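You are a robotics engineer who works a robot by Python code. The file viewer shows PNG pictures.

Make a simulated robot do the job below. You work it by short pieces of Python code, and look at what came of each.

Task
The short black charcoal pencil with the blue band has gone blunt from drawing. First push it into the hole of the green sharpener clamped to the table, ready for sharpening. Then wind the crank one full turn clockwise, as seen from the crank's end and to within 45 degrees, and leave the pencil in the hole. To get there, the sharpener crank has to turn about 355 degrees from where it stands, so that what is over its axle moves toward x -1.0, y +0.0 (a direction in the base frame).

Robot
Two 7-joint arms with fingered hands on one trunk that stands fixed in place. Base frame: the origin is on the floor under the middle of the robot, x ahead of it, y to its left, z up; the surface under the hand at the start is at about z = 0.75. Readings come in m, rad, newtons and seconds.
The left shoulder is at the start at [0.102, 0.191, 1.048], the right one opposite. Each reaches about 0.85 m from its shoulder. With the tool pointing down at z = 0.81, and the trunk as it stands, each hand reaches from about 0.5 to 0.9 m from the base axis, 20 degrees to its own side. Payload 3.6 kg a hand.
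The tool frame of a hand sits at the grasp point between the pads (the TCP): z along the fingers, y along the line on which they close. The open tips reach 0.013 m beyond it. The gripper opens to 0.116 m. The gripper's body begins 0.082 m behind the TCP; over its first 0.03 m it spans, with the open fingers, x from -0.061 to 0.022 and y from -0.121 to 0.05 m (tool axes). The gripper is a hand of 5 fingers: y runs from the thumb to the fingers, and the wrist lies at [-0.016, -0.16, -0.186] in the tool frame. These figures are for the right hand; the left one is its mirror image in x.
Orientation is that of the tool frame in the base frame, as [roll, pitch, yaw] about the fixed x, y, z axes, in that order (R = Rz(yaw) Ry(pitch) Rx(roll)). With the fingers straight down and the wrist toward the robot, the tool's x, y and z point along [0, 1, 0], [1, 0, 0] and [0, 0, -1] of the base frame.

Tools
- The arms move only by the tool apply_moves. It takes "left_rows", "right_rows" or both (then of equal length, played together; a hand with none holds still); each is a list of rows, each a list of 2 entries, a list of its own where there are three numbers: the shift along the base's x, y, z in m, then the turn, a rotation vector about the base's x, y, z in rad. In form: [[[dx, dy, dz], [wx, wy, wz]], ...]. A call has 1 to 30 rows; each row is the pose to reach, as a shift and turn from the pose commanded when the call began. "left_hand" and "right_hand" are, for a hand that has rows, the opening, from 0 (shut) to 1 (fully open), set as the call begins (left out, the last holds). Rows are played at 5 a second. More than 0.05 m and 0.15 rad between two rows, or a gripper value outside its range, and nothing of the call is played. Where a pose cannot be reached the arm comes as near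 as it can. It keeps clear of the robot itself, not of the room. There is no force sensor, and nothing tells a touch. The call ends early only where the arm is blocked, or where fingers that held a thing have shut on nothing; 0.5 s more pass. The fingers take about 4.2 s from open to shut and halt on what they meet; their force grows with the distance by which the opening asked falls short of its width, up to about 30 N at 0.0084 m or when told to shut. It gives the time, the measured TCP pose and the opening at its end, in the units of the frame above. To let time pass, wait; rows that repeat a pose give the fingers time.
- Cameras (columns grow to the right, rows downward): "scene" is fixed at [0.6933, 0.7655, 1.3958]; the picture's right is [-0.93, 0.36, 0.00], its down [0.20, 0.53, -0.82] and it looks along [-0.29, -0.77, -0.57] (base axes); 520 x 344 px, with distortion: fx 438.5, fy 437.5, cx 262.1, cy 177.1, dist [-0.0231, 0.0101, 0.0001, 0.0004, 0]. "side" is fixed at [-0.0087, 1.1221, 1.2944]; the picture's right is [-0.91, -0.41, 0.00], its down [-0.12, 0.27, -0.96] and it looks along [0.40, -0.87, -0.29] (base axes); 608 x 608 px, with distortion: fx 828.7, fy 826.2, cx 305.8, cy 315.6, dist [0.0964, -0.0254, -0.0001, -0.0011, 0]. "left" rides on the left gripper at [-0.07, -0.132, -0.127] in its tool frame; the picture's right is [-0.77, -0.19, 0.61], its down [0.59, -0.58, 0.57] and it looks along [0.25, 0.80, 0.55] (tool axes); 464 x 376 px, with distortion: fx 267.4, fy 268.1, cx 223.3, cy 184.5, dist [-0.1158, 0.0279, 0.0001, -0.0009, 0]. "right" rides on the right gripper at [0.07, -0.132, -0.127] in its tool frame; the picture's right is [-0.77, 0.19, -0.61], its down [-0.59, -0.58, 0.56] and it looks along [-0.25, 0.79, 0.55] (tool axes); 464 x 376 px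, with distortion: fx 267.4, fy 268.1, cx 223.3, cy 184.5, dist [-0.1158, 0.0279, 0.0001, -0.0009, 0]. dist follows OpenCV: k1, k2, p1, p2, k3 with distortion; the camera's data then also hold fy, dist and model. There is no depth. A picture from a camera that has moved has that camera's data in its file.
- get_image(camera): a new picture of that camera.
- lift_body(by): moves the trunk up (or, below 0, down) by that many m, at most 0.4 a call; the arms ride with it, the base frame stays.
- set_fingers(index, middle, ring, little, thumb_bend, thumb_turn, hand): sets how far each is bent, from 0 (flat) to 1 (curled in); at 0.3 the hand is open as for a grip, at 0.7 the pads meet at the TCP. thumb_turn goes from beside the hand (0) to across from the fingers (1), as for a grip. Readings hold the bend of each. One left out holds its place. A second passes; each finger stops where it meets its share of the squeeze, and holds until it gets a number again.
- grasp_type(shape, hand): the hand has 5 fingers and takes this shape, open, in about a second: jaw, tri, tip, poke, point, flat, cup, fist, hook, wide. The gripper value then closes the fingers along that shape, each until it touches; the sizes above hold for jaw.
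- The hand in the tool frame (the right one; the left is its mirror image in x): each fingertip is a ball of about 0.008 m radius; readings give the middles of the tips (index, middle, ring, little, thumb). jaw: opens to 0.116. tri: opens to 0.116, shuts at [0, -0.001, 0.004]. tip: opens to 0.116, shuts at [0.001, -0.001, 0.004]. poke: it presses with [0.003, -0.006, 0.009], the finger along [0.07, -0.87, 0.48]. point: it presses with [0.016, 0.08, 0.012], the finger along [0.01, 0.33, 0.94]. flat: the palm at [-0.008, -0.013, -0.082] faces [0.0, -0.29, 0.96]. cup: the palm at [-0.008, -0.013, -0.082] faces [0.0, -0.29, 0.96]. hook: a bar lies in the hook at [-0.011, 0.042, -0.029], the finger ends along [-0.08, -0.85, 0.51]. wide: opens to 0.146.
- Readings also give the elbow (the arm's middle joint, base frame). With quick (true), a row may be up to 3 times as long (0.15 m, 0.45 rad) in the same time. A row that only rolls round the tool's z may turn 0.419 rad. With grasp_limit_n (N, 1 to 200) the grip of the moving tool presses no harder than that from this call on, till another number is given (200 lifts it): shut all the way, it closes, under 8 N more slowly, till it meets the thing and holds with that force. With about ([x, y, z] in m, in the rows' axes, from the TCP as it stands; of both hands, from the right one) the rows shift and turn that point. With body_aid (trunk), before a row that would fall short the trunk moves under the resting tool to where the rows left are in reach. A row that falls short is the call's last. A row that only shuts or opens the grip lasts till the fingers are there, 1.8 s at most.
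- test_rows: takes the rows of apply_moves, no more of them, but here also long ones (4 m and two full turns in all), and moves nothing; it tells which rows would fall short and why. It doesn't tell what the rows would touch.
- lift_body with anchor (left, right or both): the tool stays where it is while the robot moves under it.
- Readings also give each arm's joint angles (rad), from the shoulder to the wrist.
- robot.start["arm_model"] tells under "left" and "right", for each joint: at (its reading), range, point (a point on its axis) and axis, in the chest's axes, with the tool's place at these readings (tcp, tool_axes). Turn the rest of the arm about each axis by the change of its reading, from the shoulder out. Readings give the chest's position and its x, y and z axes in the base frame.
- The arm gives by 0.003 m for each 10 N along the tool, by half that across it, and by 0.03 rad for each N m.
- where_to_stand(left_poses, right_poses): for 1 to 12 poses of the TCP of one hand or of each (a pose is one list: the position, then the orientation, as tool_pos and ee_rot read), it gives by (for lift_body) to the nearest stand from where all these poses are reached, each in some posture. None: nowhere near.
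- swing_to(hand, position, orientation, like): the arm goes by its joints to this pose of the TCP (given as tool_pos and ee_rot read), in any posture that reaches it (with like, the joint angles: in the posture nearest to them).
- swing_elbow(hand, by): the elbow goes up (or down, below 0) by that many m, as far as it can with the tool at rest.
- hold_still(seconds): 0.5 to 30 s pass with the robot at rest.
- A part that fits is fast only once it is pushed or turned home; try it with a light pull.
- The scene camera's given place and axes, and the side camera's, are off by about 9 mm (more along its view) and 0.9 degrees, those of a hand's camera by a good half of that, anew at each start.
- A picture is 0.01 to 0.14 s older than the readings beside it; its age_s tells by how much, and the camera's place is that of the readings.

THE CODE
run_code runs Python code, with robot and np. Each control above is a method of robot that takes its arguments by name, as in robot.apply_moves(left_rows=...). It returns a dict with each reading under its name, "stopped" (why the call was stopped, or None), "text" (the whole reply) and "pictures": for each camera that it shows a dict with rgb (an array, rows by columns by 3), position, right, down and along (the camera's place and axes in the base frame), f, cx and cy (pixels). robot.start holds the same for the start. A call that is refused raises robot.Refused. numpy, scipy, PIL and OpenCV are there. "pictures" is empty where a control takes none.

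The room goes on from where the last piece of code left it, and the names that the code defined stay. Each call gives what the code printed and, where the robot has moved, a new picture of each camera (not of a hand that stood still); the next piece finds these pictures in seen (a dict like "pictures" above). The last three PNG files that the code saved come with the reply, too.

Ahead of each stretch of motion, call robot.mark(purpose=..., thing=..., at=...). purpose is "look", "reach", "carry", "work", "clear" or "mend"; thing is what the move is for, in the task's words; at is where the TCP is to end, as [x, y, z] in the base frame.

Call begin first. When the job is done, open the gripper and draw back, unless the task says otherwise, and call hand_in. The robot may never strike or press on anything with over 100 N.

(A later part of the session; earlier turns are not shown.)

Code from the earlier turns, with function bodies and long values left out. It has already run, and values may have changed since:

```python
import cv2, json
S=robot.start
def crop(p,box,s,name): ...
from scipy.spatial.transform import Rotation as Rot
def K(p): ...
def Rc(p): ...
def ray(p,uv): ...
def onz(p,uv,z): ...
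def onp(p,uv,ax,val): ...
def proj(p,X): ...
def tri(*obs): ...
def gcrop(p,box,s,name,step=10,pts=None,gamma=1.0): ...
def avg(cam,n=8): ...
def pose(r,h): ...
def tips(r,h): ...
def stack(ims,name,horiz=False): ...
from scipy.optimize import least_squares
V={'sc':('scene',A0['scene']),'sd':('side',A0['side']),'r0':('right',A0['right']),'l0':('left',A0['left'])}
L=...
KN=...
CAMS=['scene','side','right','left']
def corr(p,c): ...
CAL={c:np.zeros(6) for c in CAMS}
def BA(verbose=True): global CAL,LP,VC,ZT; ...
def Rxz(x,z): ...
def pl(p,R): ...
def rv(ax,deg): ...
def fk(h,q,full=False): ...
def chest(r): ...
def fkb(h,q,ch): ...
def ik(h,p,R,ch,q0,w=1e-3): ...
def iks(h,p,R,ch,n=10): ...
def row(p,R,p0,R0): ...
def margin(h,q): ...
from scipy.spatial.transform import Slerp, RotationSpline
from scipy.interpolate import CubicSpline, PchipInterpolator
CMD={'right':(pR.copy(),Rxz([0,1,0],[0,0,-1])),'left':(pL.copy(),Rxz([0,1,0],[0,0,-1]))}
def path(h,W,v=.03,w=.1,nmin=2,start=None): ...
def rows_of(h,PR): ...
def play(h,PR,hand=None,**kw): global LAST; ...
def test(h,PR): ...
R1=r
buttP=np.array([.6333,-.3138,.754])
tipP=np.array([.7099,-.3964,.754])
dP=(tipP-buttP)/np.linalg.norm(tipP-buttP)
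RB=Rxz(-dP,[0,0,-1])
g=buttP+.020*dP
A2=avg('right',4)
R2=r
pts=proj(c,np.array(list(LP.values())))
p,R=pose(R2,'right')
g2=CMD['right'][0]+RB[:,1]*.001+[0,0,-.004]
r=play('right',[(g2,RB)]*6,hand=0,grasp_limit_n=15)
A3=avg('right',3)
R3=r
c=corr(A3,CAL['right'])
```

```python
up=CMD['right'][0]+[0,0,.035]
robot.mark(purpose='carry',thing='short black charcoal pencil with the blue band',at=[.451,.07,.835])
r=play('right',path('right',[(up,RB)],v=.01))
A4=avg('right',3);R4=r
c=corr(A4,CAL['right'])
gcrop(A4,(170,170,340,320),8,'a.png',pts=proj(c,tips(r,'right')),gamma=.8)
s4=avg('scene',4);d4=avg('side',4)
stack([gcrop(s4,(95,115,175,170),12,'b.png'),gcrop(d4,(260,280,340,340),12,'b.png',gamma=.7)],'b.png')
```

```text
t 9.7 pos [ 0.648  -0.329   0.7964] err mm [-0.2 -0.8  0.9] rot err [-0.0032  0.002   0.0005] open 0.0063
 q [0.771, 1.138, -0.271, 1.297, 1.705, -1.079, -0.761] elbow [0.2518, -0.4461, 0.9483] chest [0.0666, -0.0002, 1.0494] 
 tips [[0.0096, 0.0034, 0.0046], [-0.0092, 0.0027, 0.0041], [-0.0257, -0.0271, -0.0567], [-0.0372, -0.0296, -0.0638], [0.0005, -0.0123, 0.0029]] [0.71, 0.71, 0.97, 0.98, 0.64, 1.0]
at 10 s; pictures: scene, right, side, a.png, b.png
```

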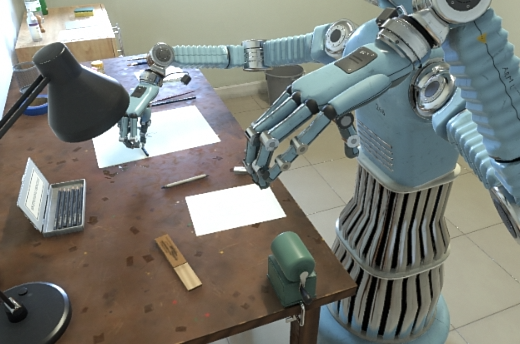

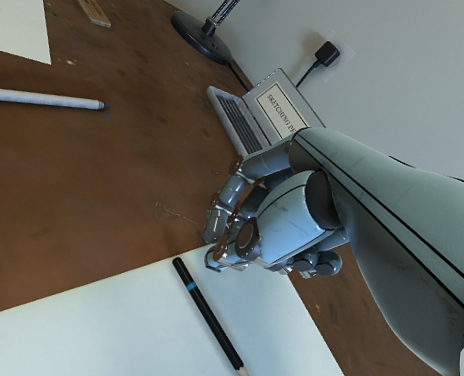

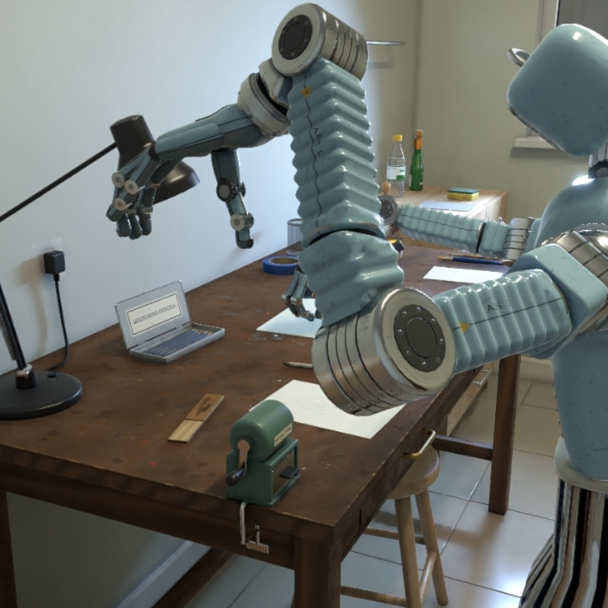

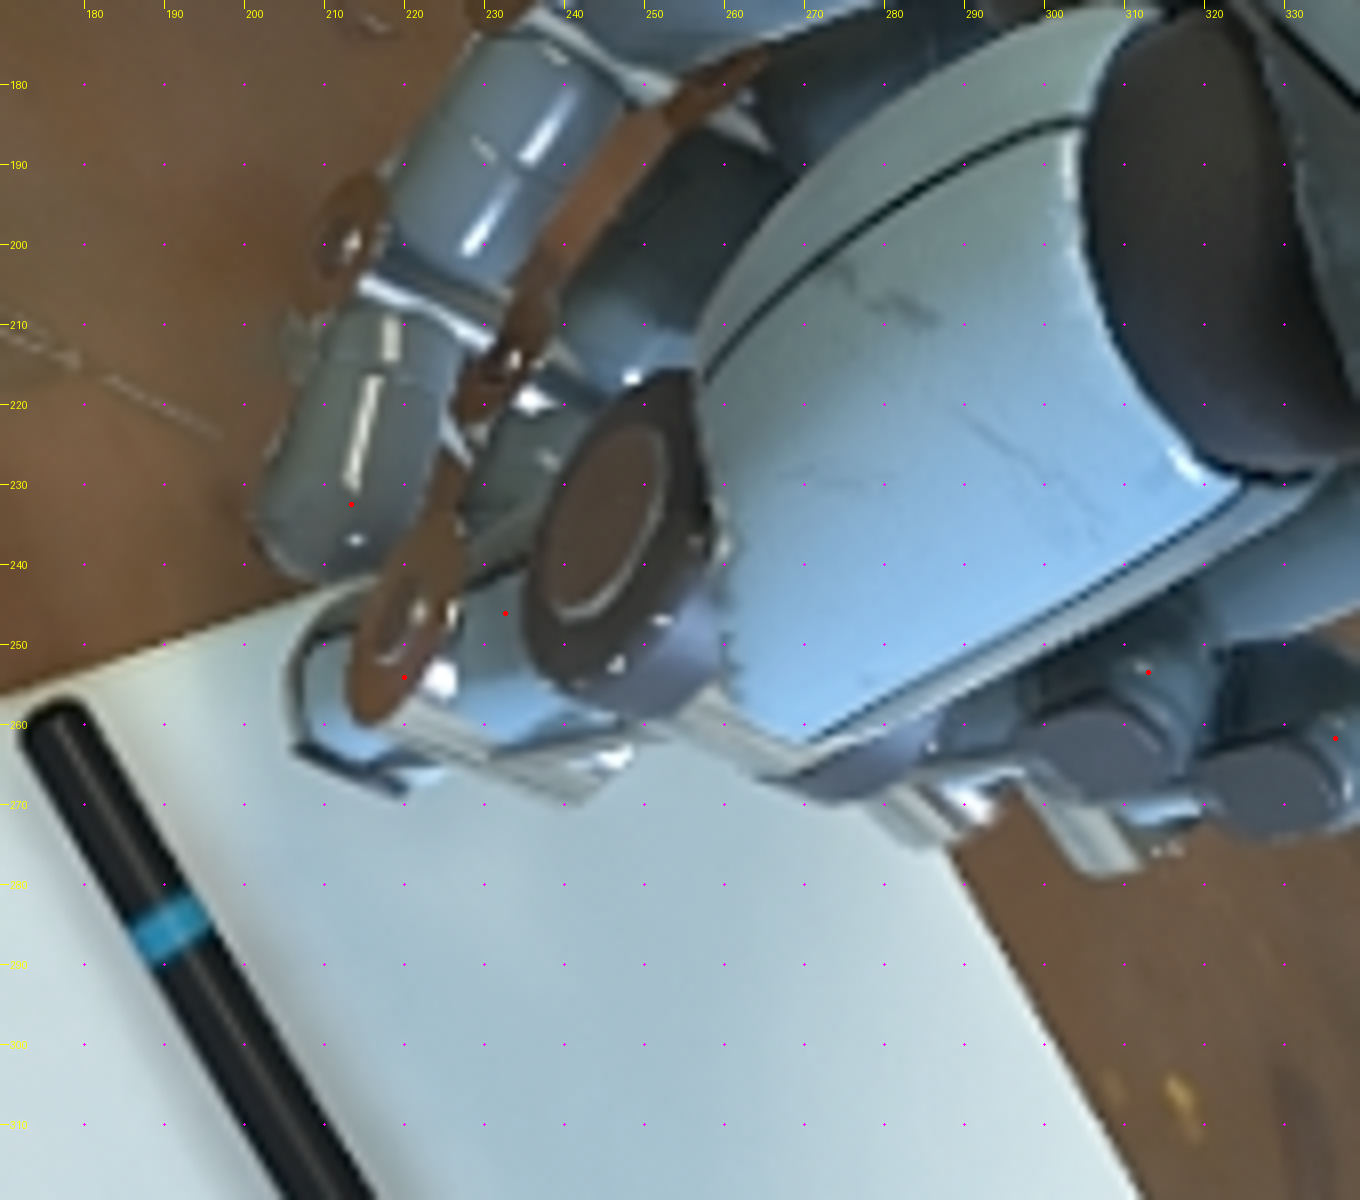

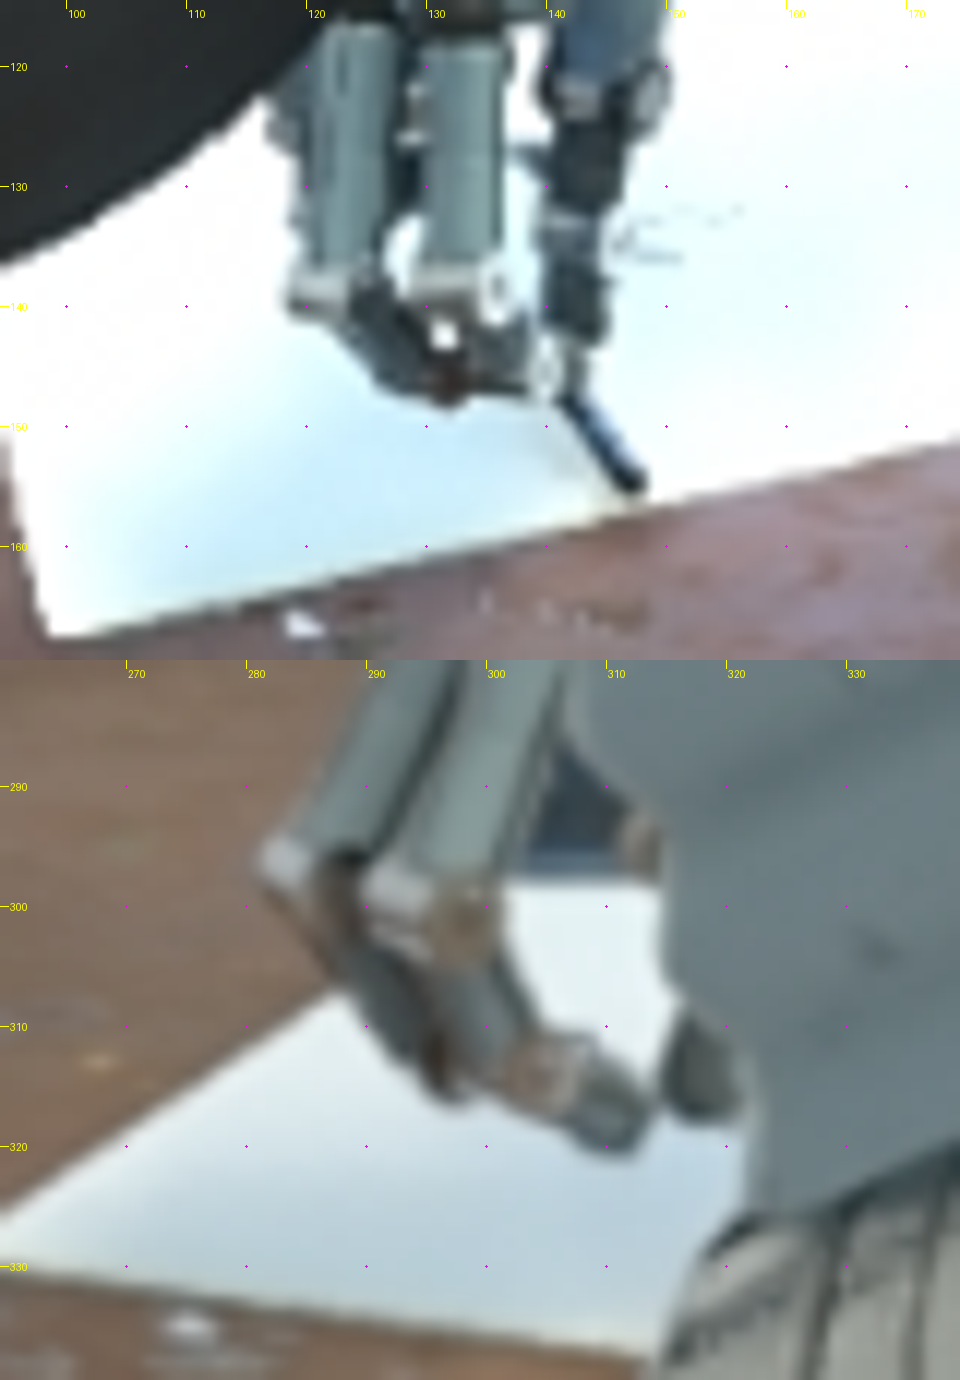

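```python
from scipy.ndimage import map_coordinates
def edges(img,a,b,ts,half=10):
    G=img.astype(float).mean(2);a=np.array(a,float);b=np.array(b,float);d=(b-a)/np.linalg.norm(b-a);n=np.array([-d[1],d[0]]);out=[]
    s=np.arange(-half,half+.01,.1)
    for t in ts:
        c=a+(b-a)*t
        pr=np.mean([map_coordinates(G,[(c+k*d)[1]+s*n[1],(c+k*d)[0]+s*n[0]],order=3) for k in(-1.5,-1,-.5,0,.5,1,1.5)],0)
        gr=np.gradient(pr);m=len(s)//2
        def pk(gv,ss):
            i=np.argmax(gv);sl=slice(max(0,i-10),i+11);w=np.clip(gv[sl],0,None);return (ss[sl]*w).sum()/w.sum()
        out.append((c+pk(-gr[:m],s[:m])*n,c+pk(gr[m:],s[m:])*n))
    return np.array(out)
def diam(cam,E,z):
    ds=[];cs=[]
    for e1,e2 in E:
        cs.append(onz(cam,(e1+e2)/2,z))
    cs=np.array(cs);d=cs[-1]-cs[0];d/=np.linalg.norm(d)
    for (e1,e2),c in zip(E,cs):
        w=0
        for e in(e1,e2):
            o,v=ray(cam,e);n=np.cross(v,d);n/=np.linalg.norm(n);w+=abs((c-o)@n)
        ds.append(w)
    return np.array(ds),cs,d
print(diam(VC['r2'],edges(A2['rgb'],(243,264),(278,287),np.linspace(.1,.9,5),8),.7533))
c4=corr(A4,CAL['right'])
print(diam(c4,edges(A4['rgb'],(177,260),(238,365),np.linspace(.35,.95,6),9),.7533))
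print('butt',onz(c4,(176.3,259.6),.7533))
cd=corr(d4,CAL['side'])
gcrop(d4,(275,285,330,330),20,'a.png',gamma=.6,pts=proj(cd,tips(R4,'right')))
gcrop(A4,(100,180,340,376),6,'b.png',pts=proj(c4,np.array([LP[n] for n in('sc1','sc2')])),gamma=.8)
print(R3['text']);print(R4['text'])
```

```text
(array([0.0078, 0.0076, 0.0077, 0.0077, 0.0077]), array([[ 0.6692, -0.3527,  0.7533],
       [ 0.6743, -0.3583,  0.7533],
       [ 0.6796, -0.364 ,  0.7533],
       [ 0.6849, -0.3698,  0.7533],
       [ 0.6905, -0.3758,  0.7533]]), array([ 0.6781, -0.735 ,  0.    ]))
(array([0.0077, 0.0075, 0.0077, 0.0076, 0.0076, 0.0077]), array([[ 0.6371, -0.3554,  0.7533],
       [ 0.6388, -0.3662,  0.7533],
       [ 0.6406, -0.3769,  0.7533],
       [ 0.6423, -0.3875,  0.7533],
       [ 0.6439, -0.398 ,  0.7533],
       [ 0.6457, -0.4085,  0.7533]]), array([ 0.1589, -0.9873,  0.    ]))
butt [ 0.6322 -0.3222  0.7533]
t: 8.0
left_tool_pos: [0.4845, 0.3523, 1.103]
left_ee_rot: [3.141, 0.002, 1.572]
left_opening: 0.116
left_shape: jaw
left_bend: [0.3, 0.3, 0.3, 0.3, 0.3, 0.98]
left_fingertips: [[-0.0094, 0.0666, 0.005], [0.0097, 0.0662, 0.0049], [0.0278, 0.0659, -0.0006], [0.044, 0.0658, -0.0197], [-0.0002, -0.0664, 0.0034]]
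left_joint angles: [0.838, 1.438, 0.447, 1.998, 1.393, -1.859, 0.534]
left_elbow: [0.2117, 0.4853, 1.0514]
right_tool_pos: [0.6471, -0.3293, 0.7639]
right_ee_rot: [-3.14, 0.001, 2.319]
right_opening: 0.0017
right_shape: tri
right_bend: [0.71, 0.71, 0.95, 0.96, 0.65, 1.0]
right_fingertips: [[0.0104, 0.0036, 0.0055], [-0.0101, 0.0033, 0.0049], [-0.0259, -0.0264, -0.0505], [-0.037, -0.0295, -0.0598], [0.0001, -0.0149, 0.0048]]
right_joint angles: [0.738, 1.08, -0.258, 1.257, 1.679, -1.054, -0.819]
right_elbow: [0.2511, -0.4389, 0.9343]
right joints allow a turn about the tool's z of: [2.094, -0.524]
trunk travel left (down, up): [-0.242, 0.521]
chest position: [0.0663, 0.0001, 1.0493]
chest axes: [[0.975, 0.0002, -0.2221], [-0.0002, 1.0, -0.0003], [0.2221, 0.0003, 0.975]]
t: 9.7
left_tool_pos: [0.485, 0.3518, 1.103]
left_ee_rot: [3.141, 0.002, 1.572]
left_opening: 0.116
left_shape: jaw
left_bend: [0.3, 0.3, 0.3, 0.3, 0.3, 0.98]
left_fingertips: [[-0.0094, 0.0666, 0.005], [0.0097, 0.0662, 0.0049], [0.0278, 0.0659, -0.0006], [0.044, 0.0658, -0.0197], [-0.0002, -0.0664, 0.0034]]
left_joint angles: [0.838, 1.438, 0.447, 1.998, 1.393, -1.859, 0.534]
left_elbow: [0.2117, 0.4853, 1.0514]
right_tool_pos: [0.648, -0.329, 0.7964]
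right_ee_rot: [-3.138, 0.001, 2.319]
right_opening: 0.0063
right_shape: tri
right_bend: [0.71, 0.71, 0.97, 0.98, 0.64, 1.0]
right_fingertips: [[0.0096, 0.0034, 0.0046], [-0.0092, 0.0027, 0.0041], [-0.0257, -0.0271, -0.0567], [-0.0372, -0.0296, -0.0638], [0.0005, -0.0123, 0.0029]]
right_joint angles: [0.771, 1.138, -0.271, 1.297, 1.705, -1.079, -0.761]
right_elbow: [0.2518, -0.4461, 0.9483]
right joints allow a turn about the tool's z of: [1.92, -0.524]
trunk travel left (down, up): [-0.242, 0.521]
chest position: [0.0666, -0.0002, 1.0494]
chest axes: [[0.975, 0.0001, -0.2224], [-0.0001, 1.0, 0.0001], [0.2224, 0.0, 0.975]]
at 10 s; pictures: a.png, b.png
```

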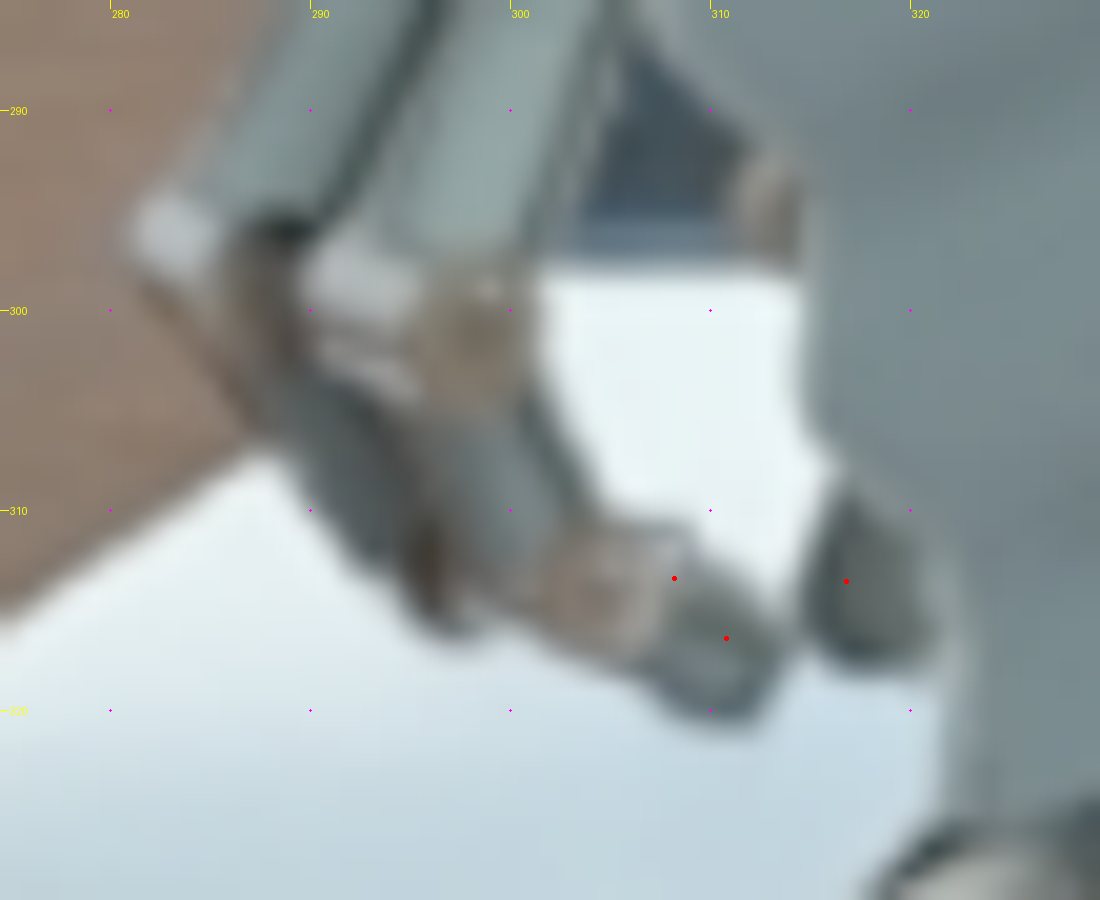

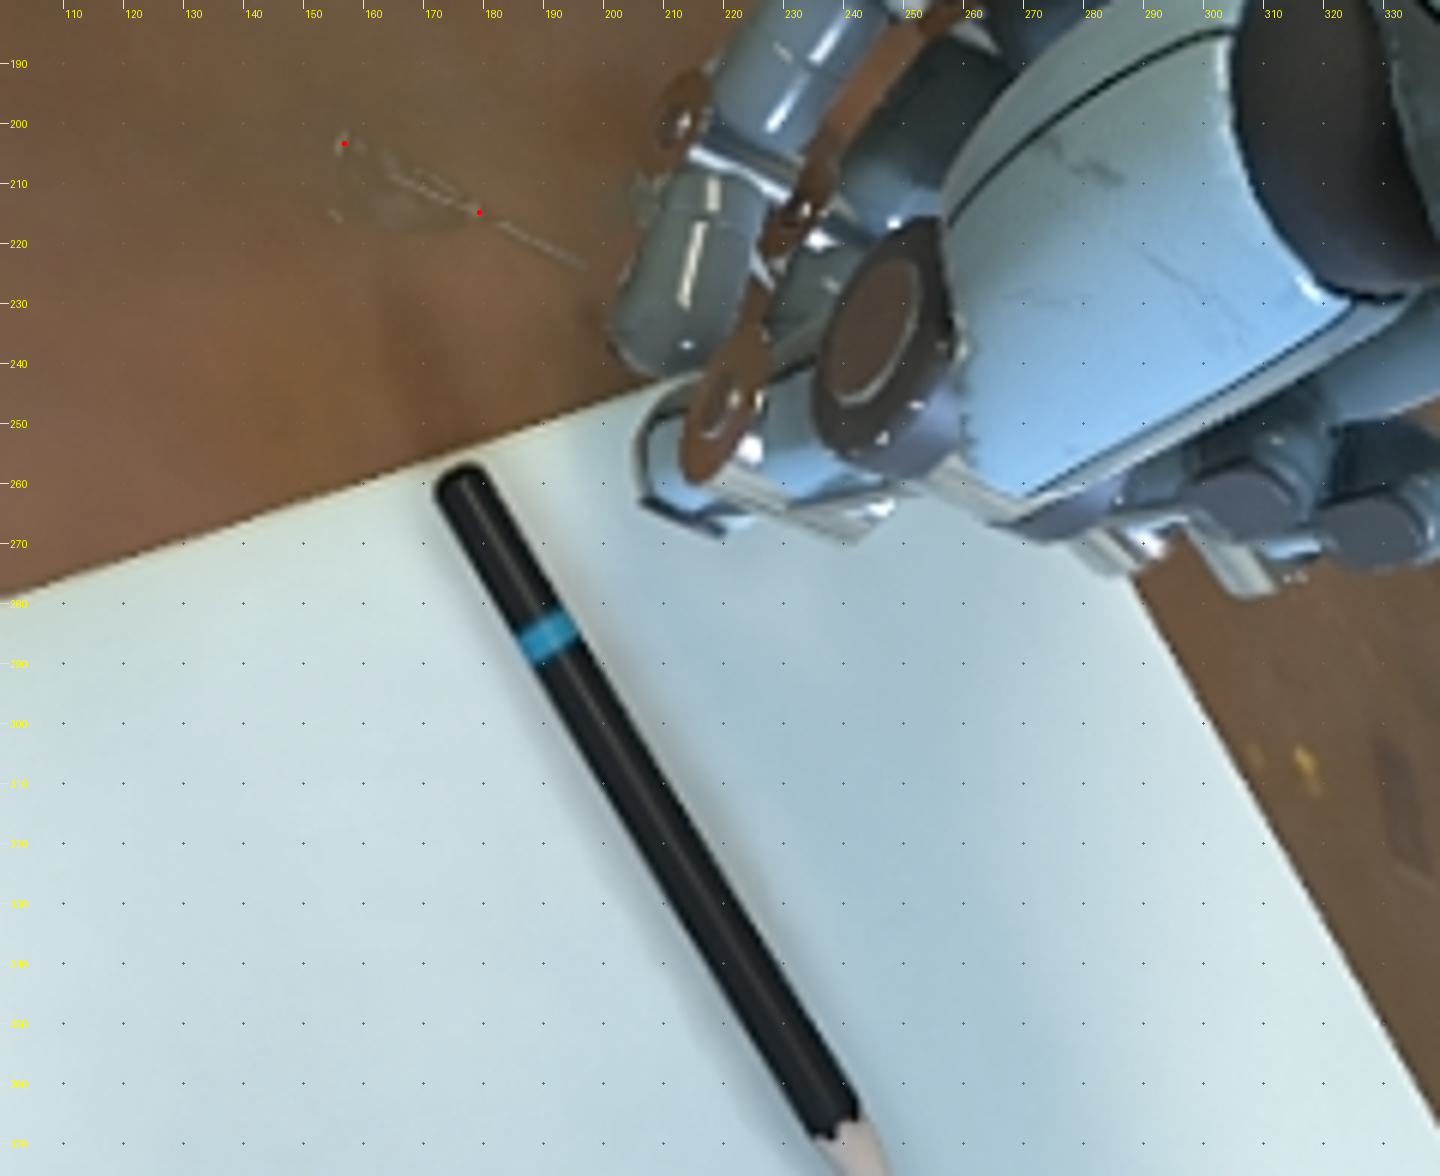

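```python
buttP=np.array([.6318,-.3222,.7533]);dP=np.array([.1589,-.9873,0]);RB=Rxz(-dP,[0,0,-1])
g=buttP+.023*dP+[.0003,.0008,0];g[2]=.7612
robot.mark(purpose='mend',thing='short black charcoal pencil with the blue band',at=[float(x) for x in g])
PR=path('right',[(g+[0,0,.018],RB),(g,RB)],v=.006,w=.1)
PR=[(p,R) for p,R in PR]
# rotation without overshoot
def path(h,W,v=.03,w=.1,nmin=2,start=None):
    p0,R0=start or CMD[h]
    P=np.array([p0]+[np.array(p,float) for p,R in W]);Rs=Rot.from_matrix([R0]+[R for p,R in W])
    seg=np.maximum(np.linalg.norm(np.diff(P,axis=0),axis=1)/v,(Rs[1:]*Rs[:-1].inv()).magnitude()/w)+1e-6
    s=np.concatenate([[0],np.cumsum(seg)])
    n=min(30,max(nmin,int(np.ceil(s[-1]))+2) if s[-1]>1 else nmin)
    vel=np.minimum(1,np.minimum(np.arange(1,n+1),np.arange(n,0,-1))/3.);u=np.minimum(np.cumsum(vel)/vel.sum()*s[-1],s[-1])
    return list(zip(PchipInterpolator(s,P)(u),Slerp(s,Rs)(u).as_matrix()))
PR=path('right',[(g+[0,0,.018],RB),(g,RB)],v=.006,w=.1);print(len(PR))
r=play('right',PR,hand=.16,grasp_limit_n=4)
A5=avg('right',3);R5=r
c=corr(A5,CAL['right'])
gcrop(A5,(170,170,340,320),8,'a.png',pts=proj(c,tips(r,'right')),gamma=.8)
print(tips(r,'right'))
```

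```text
11
t 12.9 pos [ 0.6355 -0.3444  0.765 ] err mm [-0.3 -0.3  3.8] rot err [-0.0025 -0.003   0.0026] open 0.0178
 q [0.541, 1.218, -0.304, 1.703, 1.009, -0.81, 0.314] elbow [0.202, -0.4674, 0.9444] chest [0.0662, 0.0, 1.0495] 
 tips [[0.0103, 0.0168, 0.0037], [-0.0103, 0.0163, 0.0041], [-0.0256, -0.0265, -0.0512], [-0.0371, -0.0304, -0.06], [0.0004, -0.0184, 0.0031]] [0.64, 0.64, 0.95, 0.96, 0.65, 1.0]
[[ 0.6504 -0.3315  0.7613]
 [ 0.6533 -0.3519  0.761 ]
 [ 0.6133 -0.3738  0.8162]
 [ 0.6113 -0.3858  0.825 ]
 [ 0.6173 -0.347   0.7619]]
at 13 s; pictures: scene, right, side, a.png
```

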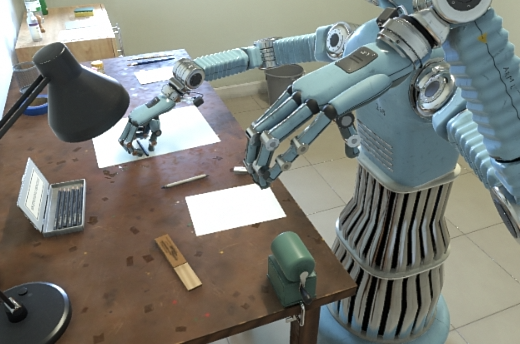

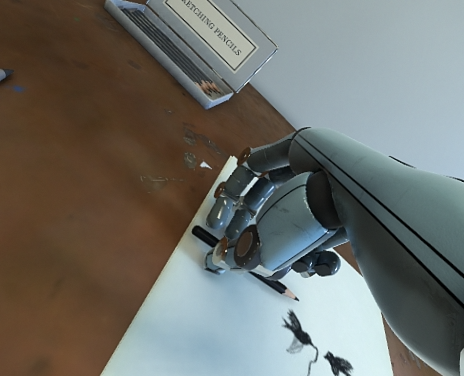

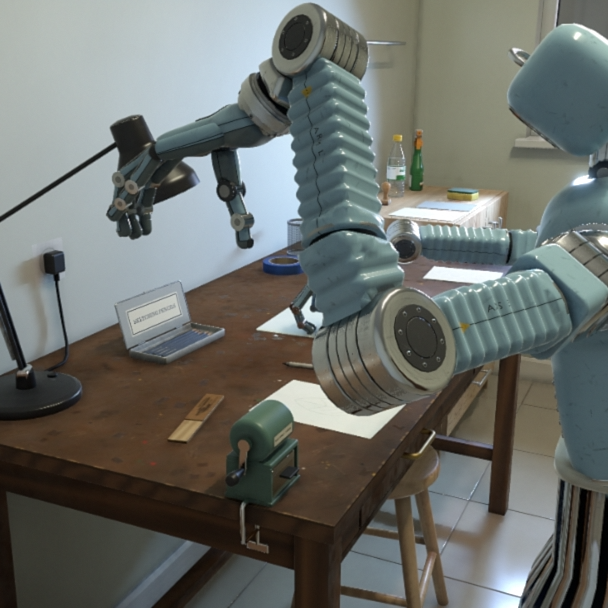

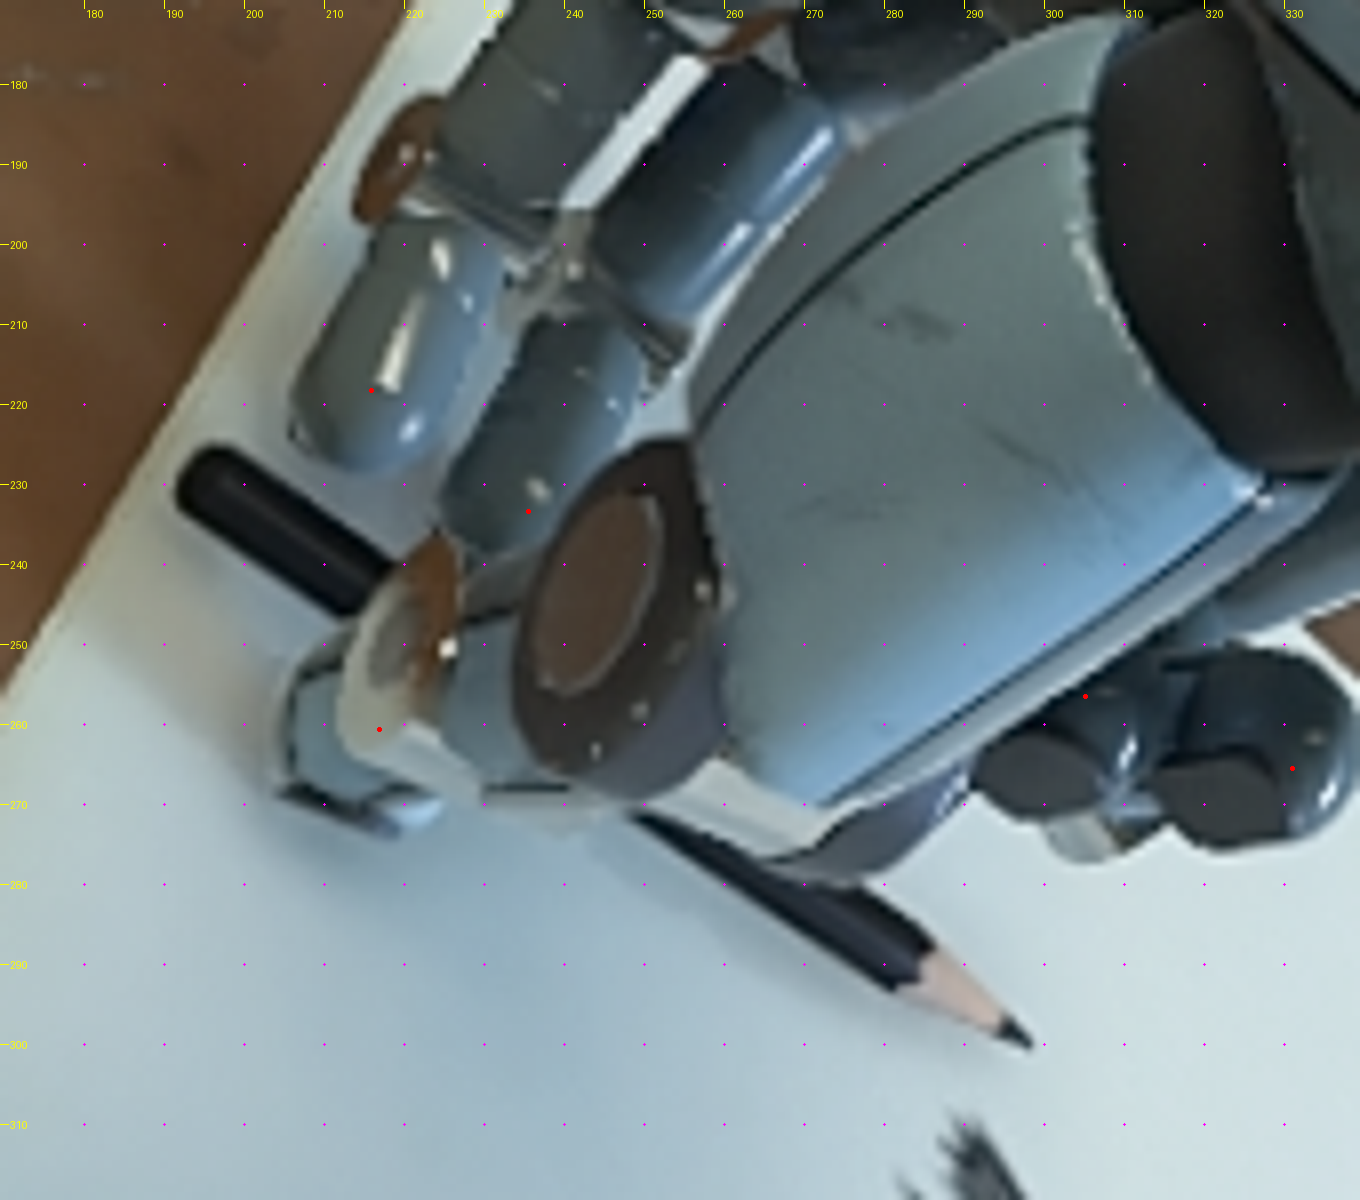

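```python
c5=corr(A5,CAL['right'])
pts=proj(c5,np.array(list(LP.values())))
gcrop(A5,(0,0,280,210),5,'a.png',pts=pts,gamma=.7)
print({n:np.round(p,1).tolist() for n,p in zip(LP,pts) if 0<p[0]<464 and 0<p[1]<376})
s5=avg('scene',6);d5=avg('side',4)
stack([gcrop(s5,(115,125,170,165),20,'b.png',pts=proj(VC['sc'],tips(R5,'right'))),gcrop(d5,(280,300,335,342),20,'b.png',gamma=.7,pts=proj(VC['sd'],tips(R5,'right')))],'b.png')
for k in range(3):
    r=robot.get_image(camera='right');print(r['text'][:300])
```

```text
{'wb': [203.0, 164.6], 'bP1': [231.0, 153.7], 'bP2': [376.0, 291.5], 'lb2': [163.8, 2.0], 'lb3': [253.8, 44.8], 'lb4': [232.8, 68.5], 'ptip': [277.1, 230.8], 'bl': [14.7, 88.2], 'g1': [74.9, 18.6], 'pbutt': [183.9, 220.9], 'pcone': [264.5, 229.4], 'sc1': [138.5, 178.0], 'sc2': [164.9, 179.2]}
taken
taken
taken
at 13 s; pictures: a.png, b.png
```

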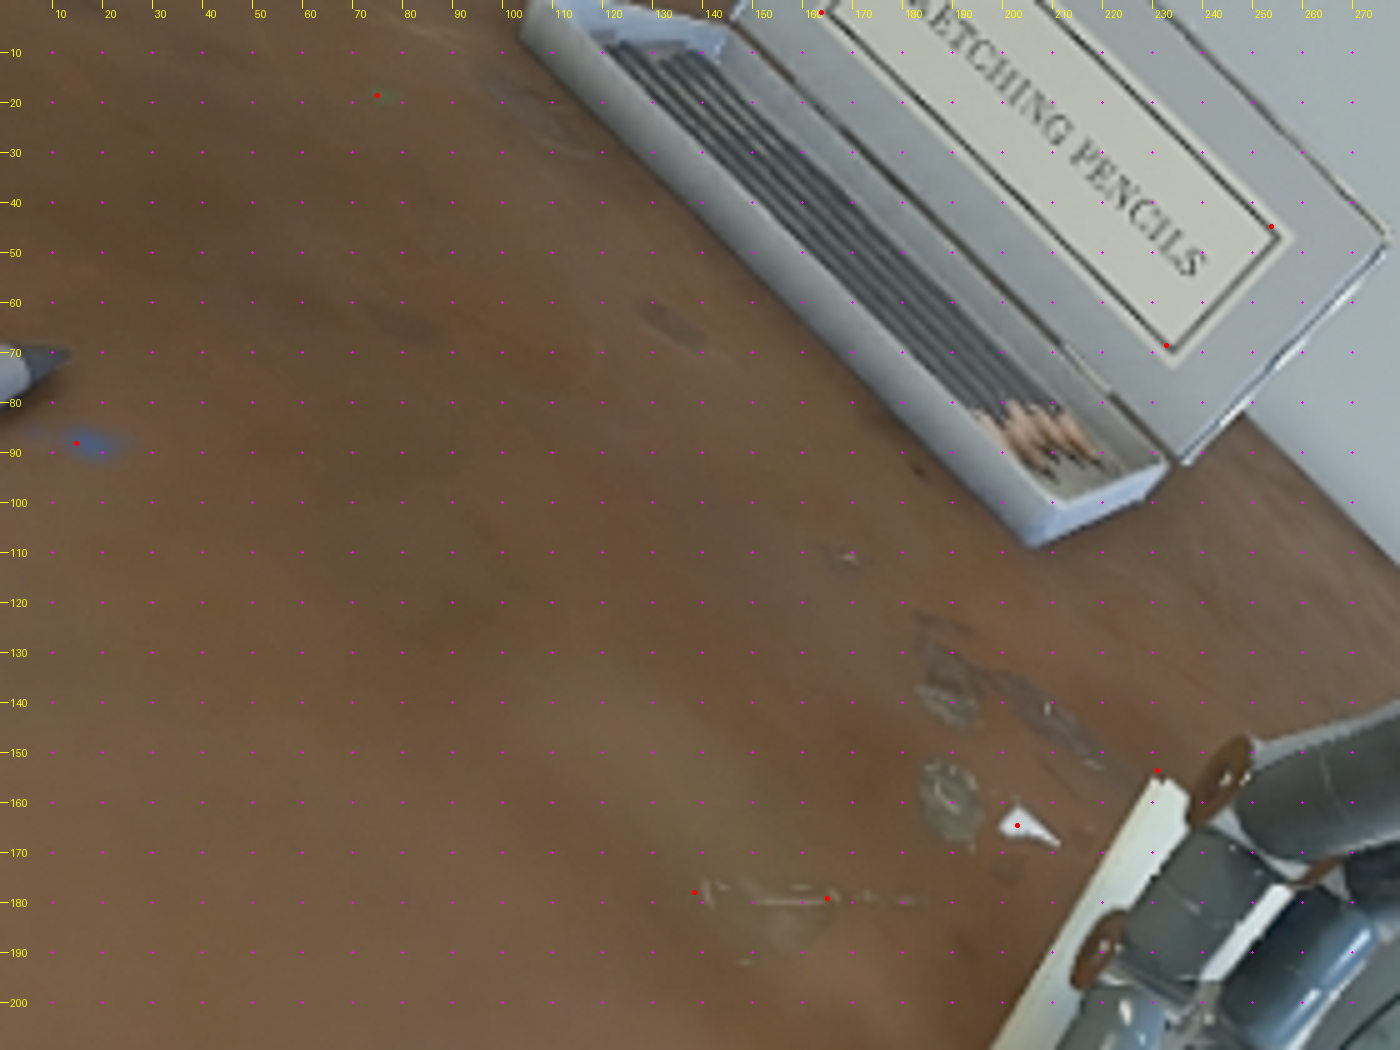

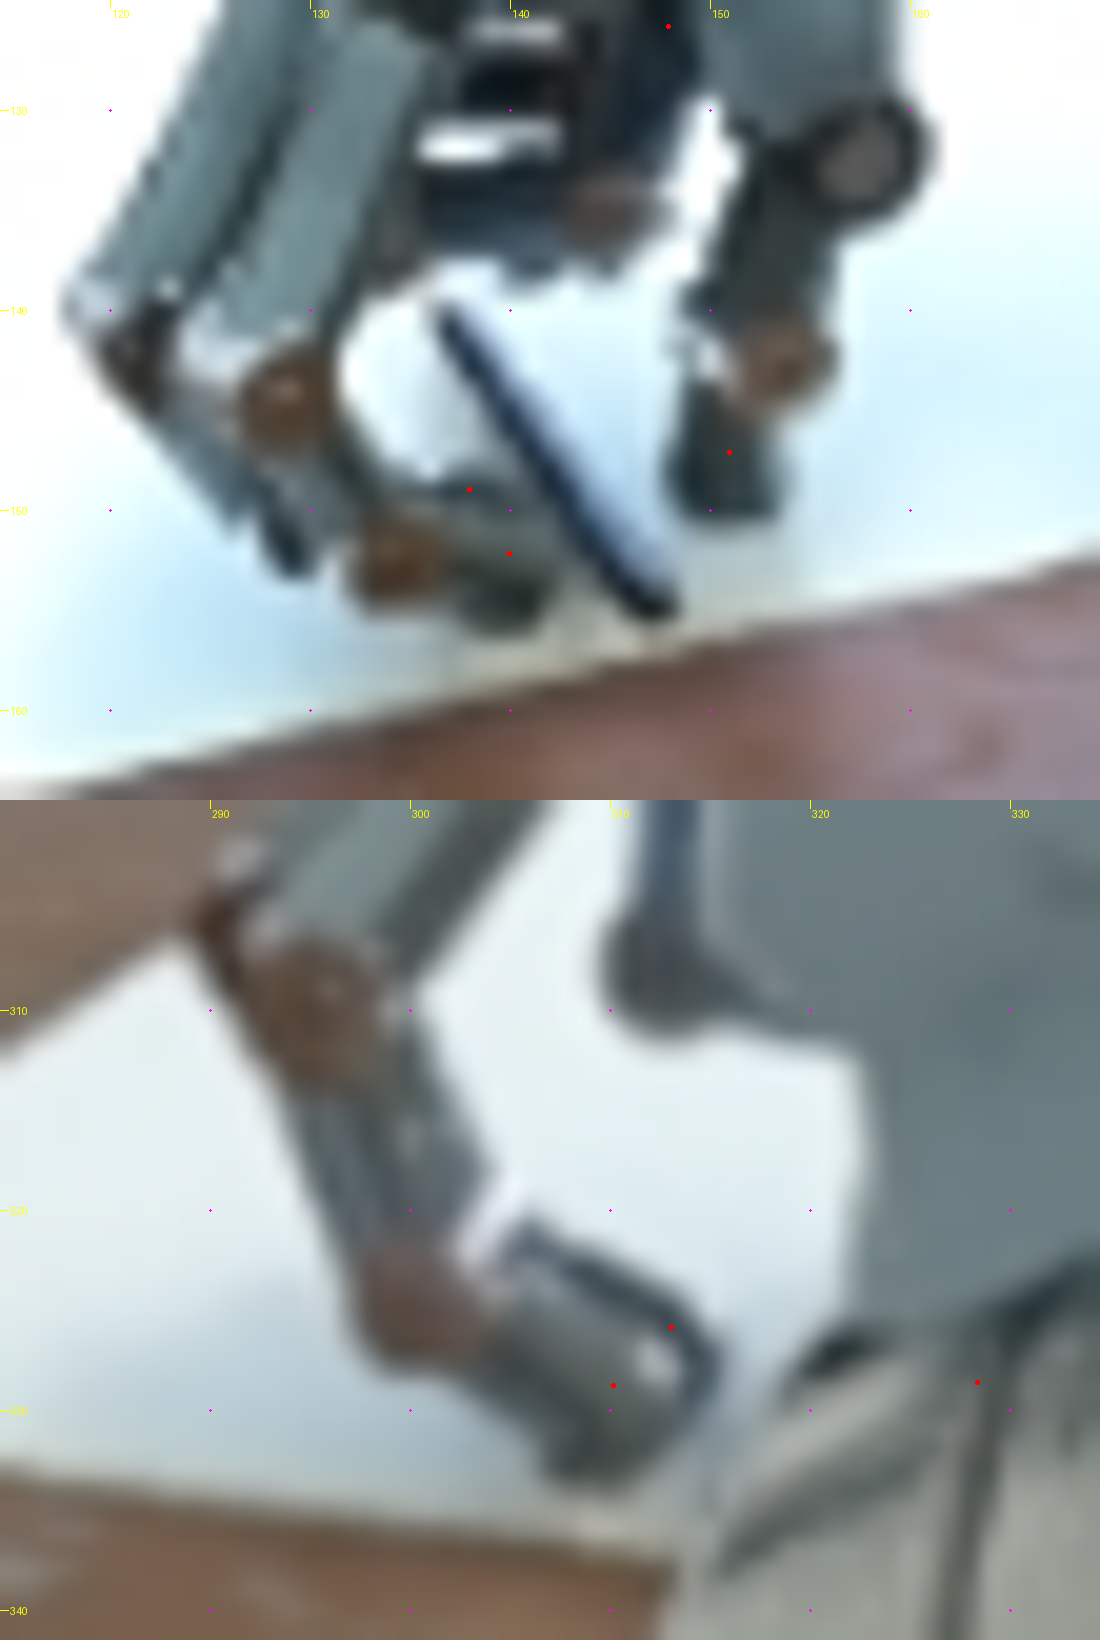

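```python
def patch(cam,X,U,W,half,res):
    k=np.arange(-half,half+1)*res;a,b=np.meshgrid(k,k)
    P=X+a[...,None]*U+b[...,None]*W;uv=proj(cam,P.reshape(-1,3)).reshape(a.shape+(2,)).astype(np.float32)
    H,Wd=cam['rgb'].shape[:2]
    if uv[...,0].min()<0 or uv[...,1].min()<0 or uv[...,0].max()>Wd-1 or uv[...,1].max()>H-1: return None
    return cv2.remap(cam['rgb'].astype(np.float32),uv[...,0],uv[...,1],cv2.INTER_CUBIC)
def match(ref,cam,X,U=np.array([1.,0,0]),W=np.array([0,1.,0]),size=.012,res=.00025,srch=24):
    h=int(size/res);a=patch(ref,X,U,W,h,res);b=patch(cam,X,U,W,h+srch,res)
    if a is None or b is None: return None
    m=cv2.matchTemplate(b,a,cv2.TM_CCOEFF_NORMED);_,sc,_,(i,j)=cv2.minMaxLoc(m)
    if min(i,j)==0 or max(i,j)==2*srch: return None
    return sc,proj(cam,X+(i-srch)*res*U+(j-srch)*res*W)
V['r3']=('right',A3);V['r4']=('right',A4);V['r5']=('right',A5)
cur={v:corr(V[v][1],CAL['right']) for v in('r0','r1','r2','r3','r4','r5')};cur['r1']=VC['r1'];cur['r0']=VC['r0']
feats={'m_wd':(54.6,103.7),'m_bl':(87.6,157),'m_wb':(191,245.6),'m_st':(179.5,237.5),'m_st2':(192,221),'m_sc':(143,240),'m_pA':(38.2,108.5),'m_d1':(103,107.7),'m_d2':(123.5,88),'m_d3':(181.5,159.5),'m_d4':(187.5,198.5),'m_g':(39.3,56.6),'m_d5':(139,150.5)}
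for n,uv in feats.items():
    X=onz(VC['r1'],uv,ZT);obs={'r1':uv};s={}
    for v in('r0','r2','r3','r4','r5'):
        m=match(VC['r1'],cur[v],X,size=.007 if n in('m_bl','m_wb') else .014)
        if m: s[v]=round(m[0],2)
        if m and m[0]>.8: obs[v]=tuple(m[1])
    print(n,s)
    if len(obs)>1: L[n]=(1,obs)
U=LP['lb3']-LP['lb1'];U/=np.linalg.norm(U);W=LP['lb2']-LP['lb1'];W-=U*(W@U);W/=np.linalg.norm(W)
for n in('lb1','lb2'):
    for v in('r3','r4'):
        m=match(VC['r2'],cur[v],LP[n],U,W);print(n,v,m)
        if m and m[0]>.8: L[n][1][v]=tuple(m[1]+np.array(L[n][1]['r2'])-proj(VC['r2'],LP[n]))
L['lb3'][1]['r5']=(255.5,47.2);L['lb4'][1]['r5']=(234,69.8);L['bl'][1]['r5']=(17.5,88.3)
import inspect
HP={'r0':S,'r1':R1,'r2':R2,'r3':R3,'r4':R4,'r5':R5,'l0':S}
def shift(cam,tcp,d):
    Q=Rot.from_rotvec(d[3:]).as_matrix();q=dict(cam);q['position']=tcp+d[:3]+Q@(cam['position']-tcp)
    for k in('right','down','along'):q[k]=Q@cam[k]
    return q
def BA(verbose=True):
    global CAL,ZT,LP,VC,DV
    names=list(L);hv=[v for v in V if V[v][0] in('left','right')]
    X0=[tri(*[(corr(V[v][1],CAL[V[v][0]]),uv) for v,uv in L[n][1].items()])[0] for n in names]
    x0=np.concatenate([np.concatenate([CAL[c] for c in CAMS]),[.75],np.zeros(6*len(hv)),np.ravel(X0)])
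    def unpack(x):
        cal={c:x[6*i:6*i+6] for i,c in enumerate(CAMS)};dv={v:x[25+6*i:31+6*i] for i,v in enumerate(hv)}
        vs={v:corr(V[v][1],cal[V[v][0]]) for v in V}
        for v in hv: vs[v]=shift(vs[v],np.array(HP[v][V[v][0]+'_tool_pos']),dv[v])
        return cal,dv,vs,x[25+6*len(hv):].reshape(-1,3)
    def f(x):
        cal,dv,vs,X=unpack(x);r=[]
        for c in CAMS:
            k=1 if c in('scene','side') else .55
            r+=list(cal[c][:3]/(np.array([.005,.005,.008])*k))+list(cal[c][3:]/(.01*k))
        for v in hv: r+=list(dv[v][:3]/.0006)+list(dv[v][3:]/.0015)
        r.append((x[24]-.75)/.01)
        for v in V:
            idx=[i for i,n in enumerate(names) if v in L[n][1]]
            if idx: r+=list(((np.atleast_2d(proj(vs[v],X[idx]))-np.array([L[names[i]][1][v] for i in idx]))/.35).ravel())
        for i,n in enumerate(names):
            if L[n][0]: r.append((X[i,2]-x[24])/.0003)
        for v,Xk,uv in KN: r+=list((proj(vs[v],Xk)-uv)/1.5)
        return np.array(r)
    s=least_squares(f,x0,loss='soft_l1',x_scale=.01,max_nfev=15)
    CAL,DV,VC,X=unpack(s.x);ZT=s.x[24];LP=dict(zip(names,X))
    sd=np.sqrt(np.diag(np.linalg.inv(s.jac.T@s.jac)))
    print('ZT',ZT,sd[24],'cost',s.cost)
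    for c in CAMS: print(c,CAL[c])
    for v in hv: print(v,'tcp',np.array(HP[v][V[v][0]+'_tool_pos'])+DV[v][:3],DV[v])
    for i,n in enumerate(names):
        e={v:tuple(np.round(proj(VC[v],X[i])-uv,1).tolist()) for v,uv in L[n][1].items()}
        if verbose is True or (verbose and n in verbose) or np.abs(list(e.values())).max()>.9: print(n,X[i],sd[25+6*len(hv)+3*i:][:3],e)
BA(False)
for v in('r1','r2','r3','r4','r5'): print(v,fkb('right',HP[v]['right_joint angles'],chest(HP[v]))[0])
```

```text
m_wd {'r0': 0.99, 'r2': 0.99, 'r3': 0.99, 'r4': 0.99}
m_bl {'r0': 0.94, 'r2': 0.99, 'r3': 0.99, 'r4': 0.99}
m_wb {'r0': 0.96, 'r2': 0.58, 'r4': 0.56, 'r5': 0.98}
m_st {'r0': 0.57, 'r2': 0.36, 'r5': 0.97}
m_st2 {'r5': 0.84}
m_sc {'r2': 0.47, 'r3': 0.32, 'r4': 0.8, 'r5': 0.29}
m_pA {'r2': 1.0, 'r3': 1.0, 'r4': 1.0}
m_d1 {'r0': 0.98, 'r2': 0.93, 'r3': 0.93, 'r4': 0.95}
m_d2 {'r0': 0.99, 'r2': 0.79, 'r3': 0.8, 'r4': 0.95}
m_d3 {'r0': 0.98, 'r2': 0.92, 'r3': 0.92, 'r4': 0.98, 'r5': 0.91}
m_d4 {'r0': 0.23, 'r2': 0.42, 'r3': 0.1, 'r4': 0.71, 'r5': 0.78}
m_g {'r0': 1.0}
m_d5 {'r0': 0.94, 'r2': 0.92, 'r3': 0.9, 'r4': 0.86, 'r5': 0.9}
lb1 r3 (0.9889044165611267, array([289.1089,  69.4093]))
lb1 r4 (0.9659643769264221, array([276.0228,  83.4048]))
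lb2 r3 (0.984281063079834, array([268.4193,  85.3627]))
lb2 r4 (0.9728665947914124, array([256.1832,  98.6639]))
ZT 0.7489505166259808 0.0011367471167366974 cost 48.540622245426576
scene [-0.0049 -0.0044 -0.0065 -0.0025 -0.0045  0.0069]
side [ 0.0009 -0.0038  0.0147 -0.0113 -0.0055 -0.0105]
right [-0.0014 -0.0031 -0.0029  0.0005  0.0033 -0.0012]
left [0.001  0.0005 0.0056 0.0001 0.0041 0.0018]
r0 tcp [ 0.598  -0.0388  1.1236] [ 0.0001  0.0002  0.0003  0.     -0.0005  0.0003]
l0 tcp [0.4854 0.3522 1.1046] [ 0.     -0.     -0.0001 -0.      0.0001 -0.0002]
r1 tcp [ 0.6452 -0.3309  0.8603] [ 0.0003 -0.0003  0.     -0.0001 -0.0005 -0.001 ]
r2 tcp [ 0.6478 -0.3301  0.7658] [0.0003 0.0002 0.0003 0.0003 0.0005 0.0001]
r3 tcp [ 0.6464 -0.329   0.7635] [-0.0007  0.0003 -0.0004 -0.0006  0.0002  0.0006]
r4 tcp [ 0.6488 -0.3293  0.7964] [ 0.0008 -0.0003 -0.     -0.0002 -0.0002 -0.0004]
r5 tcp [ 0.6349 -0.344   0.7649] [-0.0006  0.0004 -0.0001  0.0001  0.0001  0.0002]
pcone [ 0.6963 -0.3828  0.7526] [0.0013 0.0011 0.0014] {'r1': (0.4, 0.5), 'r0': (0.1, -0.1), 'sc': (1.2, 0.2), 'r2': (-0.2, -0.3)}
r1 [ 0.6449 -0.3317  0.86  ]
r2 [ 0.646  -0.3306  0.7654]
r3 [ 0.6466 -0.3289  0.7641]
r4 [ 0.6458 -0.3292  0.7965]
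r5 [ 0.634  -0.3449  0.763 ]
at 13 s; pictures: none, as the robot has not moved
```

```python
g2=CMD['right'][0]+[0,0,.0007]
r=play('right',[(g2,RB)]*6,hand=0,grasp_limit_n=4)
A6=avg('right',3);R6=r
c=corr(A6,CAL['right'])
gcrop(A6,(170,170,340,320),8,'a.png',pts=proj(c,tips(r,'right')),gamma=.8)
print(tips(r,'right'))
s6=avg('scene',4);d6=avg('side',4)
stack([gcrop(s6,(115,125,170,165),20,'b.png',pts=proj(VC['sc'],tips(r,'right'))),gcrop(d6,(280,300,335,342),20,'b.png',gamma=.7,pts=proj(VC['sd'],tips(r,'right')))],'b.png')
```

```text
t 15.0 pos [ 0.6358 -0.3443  0.7648] err mm [ 0.  -0.2  2.9] rot err [-0.0025 -0.003   0.0026] open 0.011
 q [0.541, 1.218, -0.304, 1.703, 1.009, -0.81, 0.312] elbow [0.202, -0.4674, 0.9444] chest [0.0664, -0.0001, 1.0494] 
 tips [[0.0097, 0.0073, 0.0034], [-0.0091, 0.0084, 0.0037], [-0.0262, -0.026, -0.0611], [-0.0369, -0.0276, -0.0681], [-0.0008, -0.0088, 0.0034]] [0.7, 0.7, 1.0, 1.0, 0.63, 1.0]
[[ 0.6414 -0.3336  0.7614]
 [ 0.6456 -0.3519  0.7611]
 [ 0.6142 -0.3742  0.8259]
 [ 0.6143 -0.385   0.8329]
 [ 0.6273 -0.3465  0.7614]]
at 15 s; pictures: scene, right, side, a.png, b.png
```

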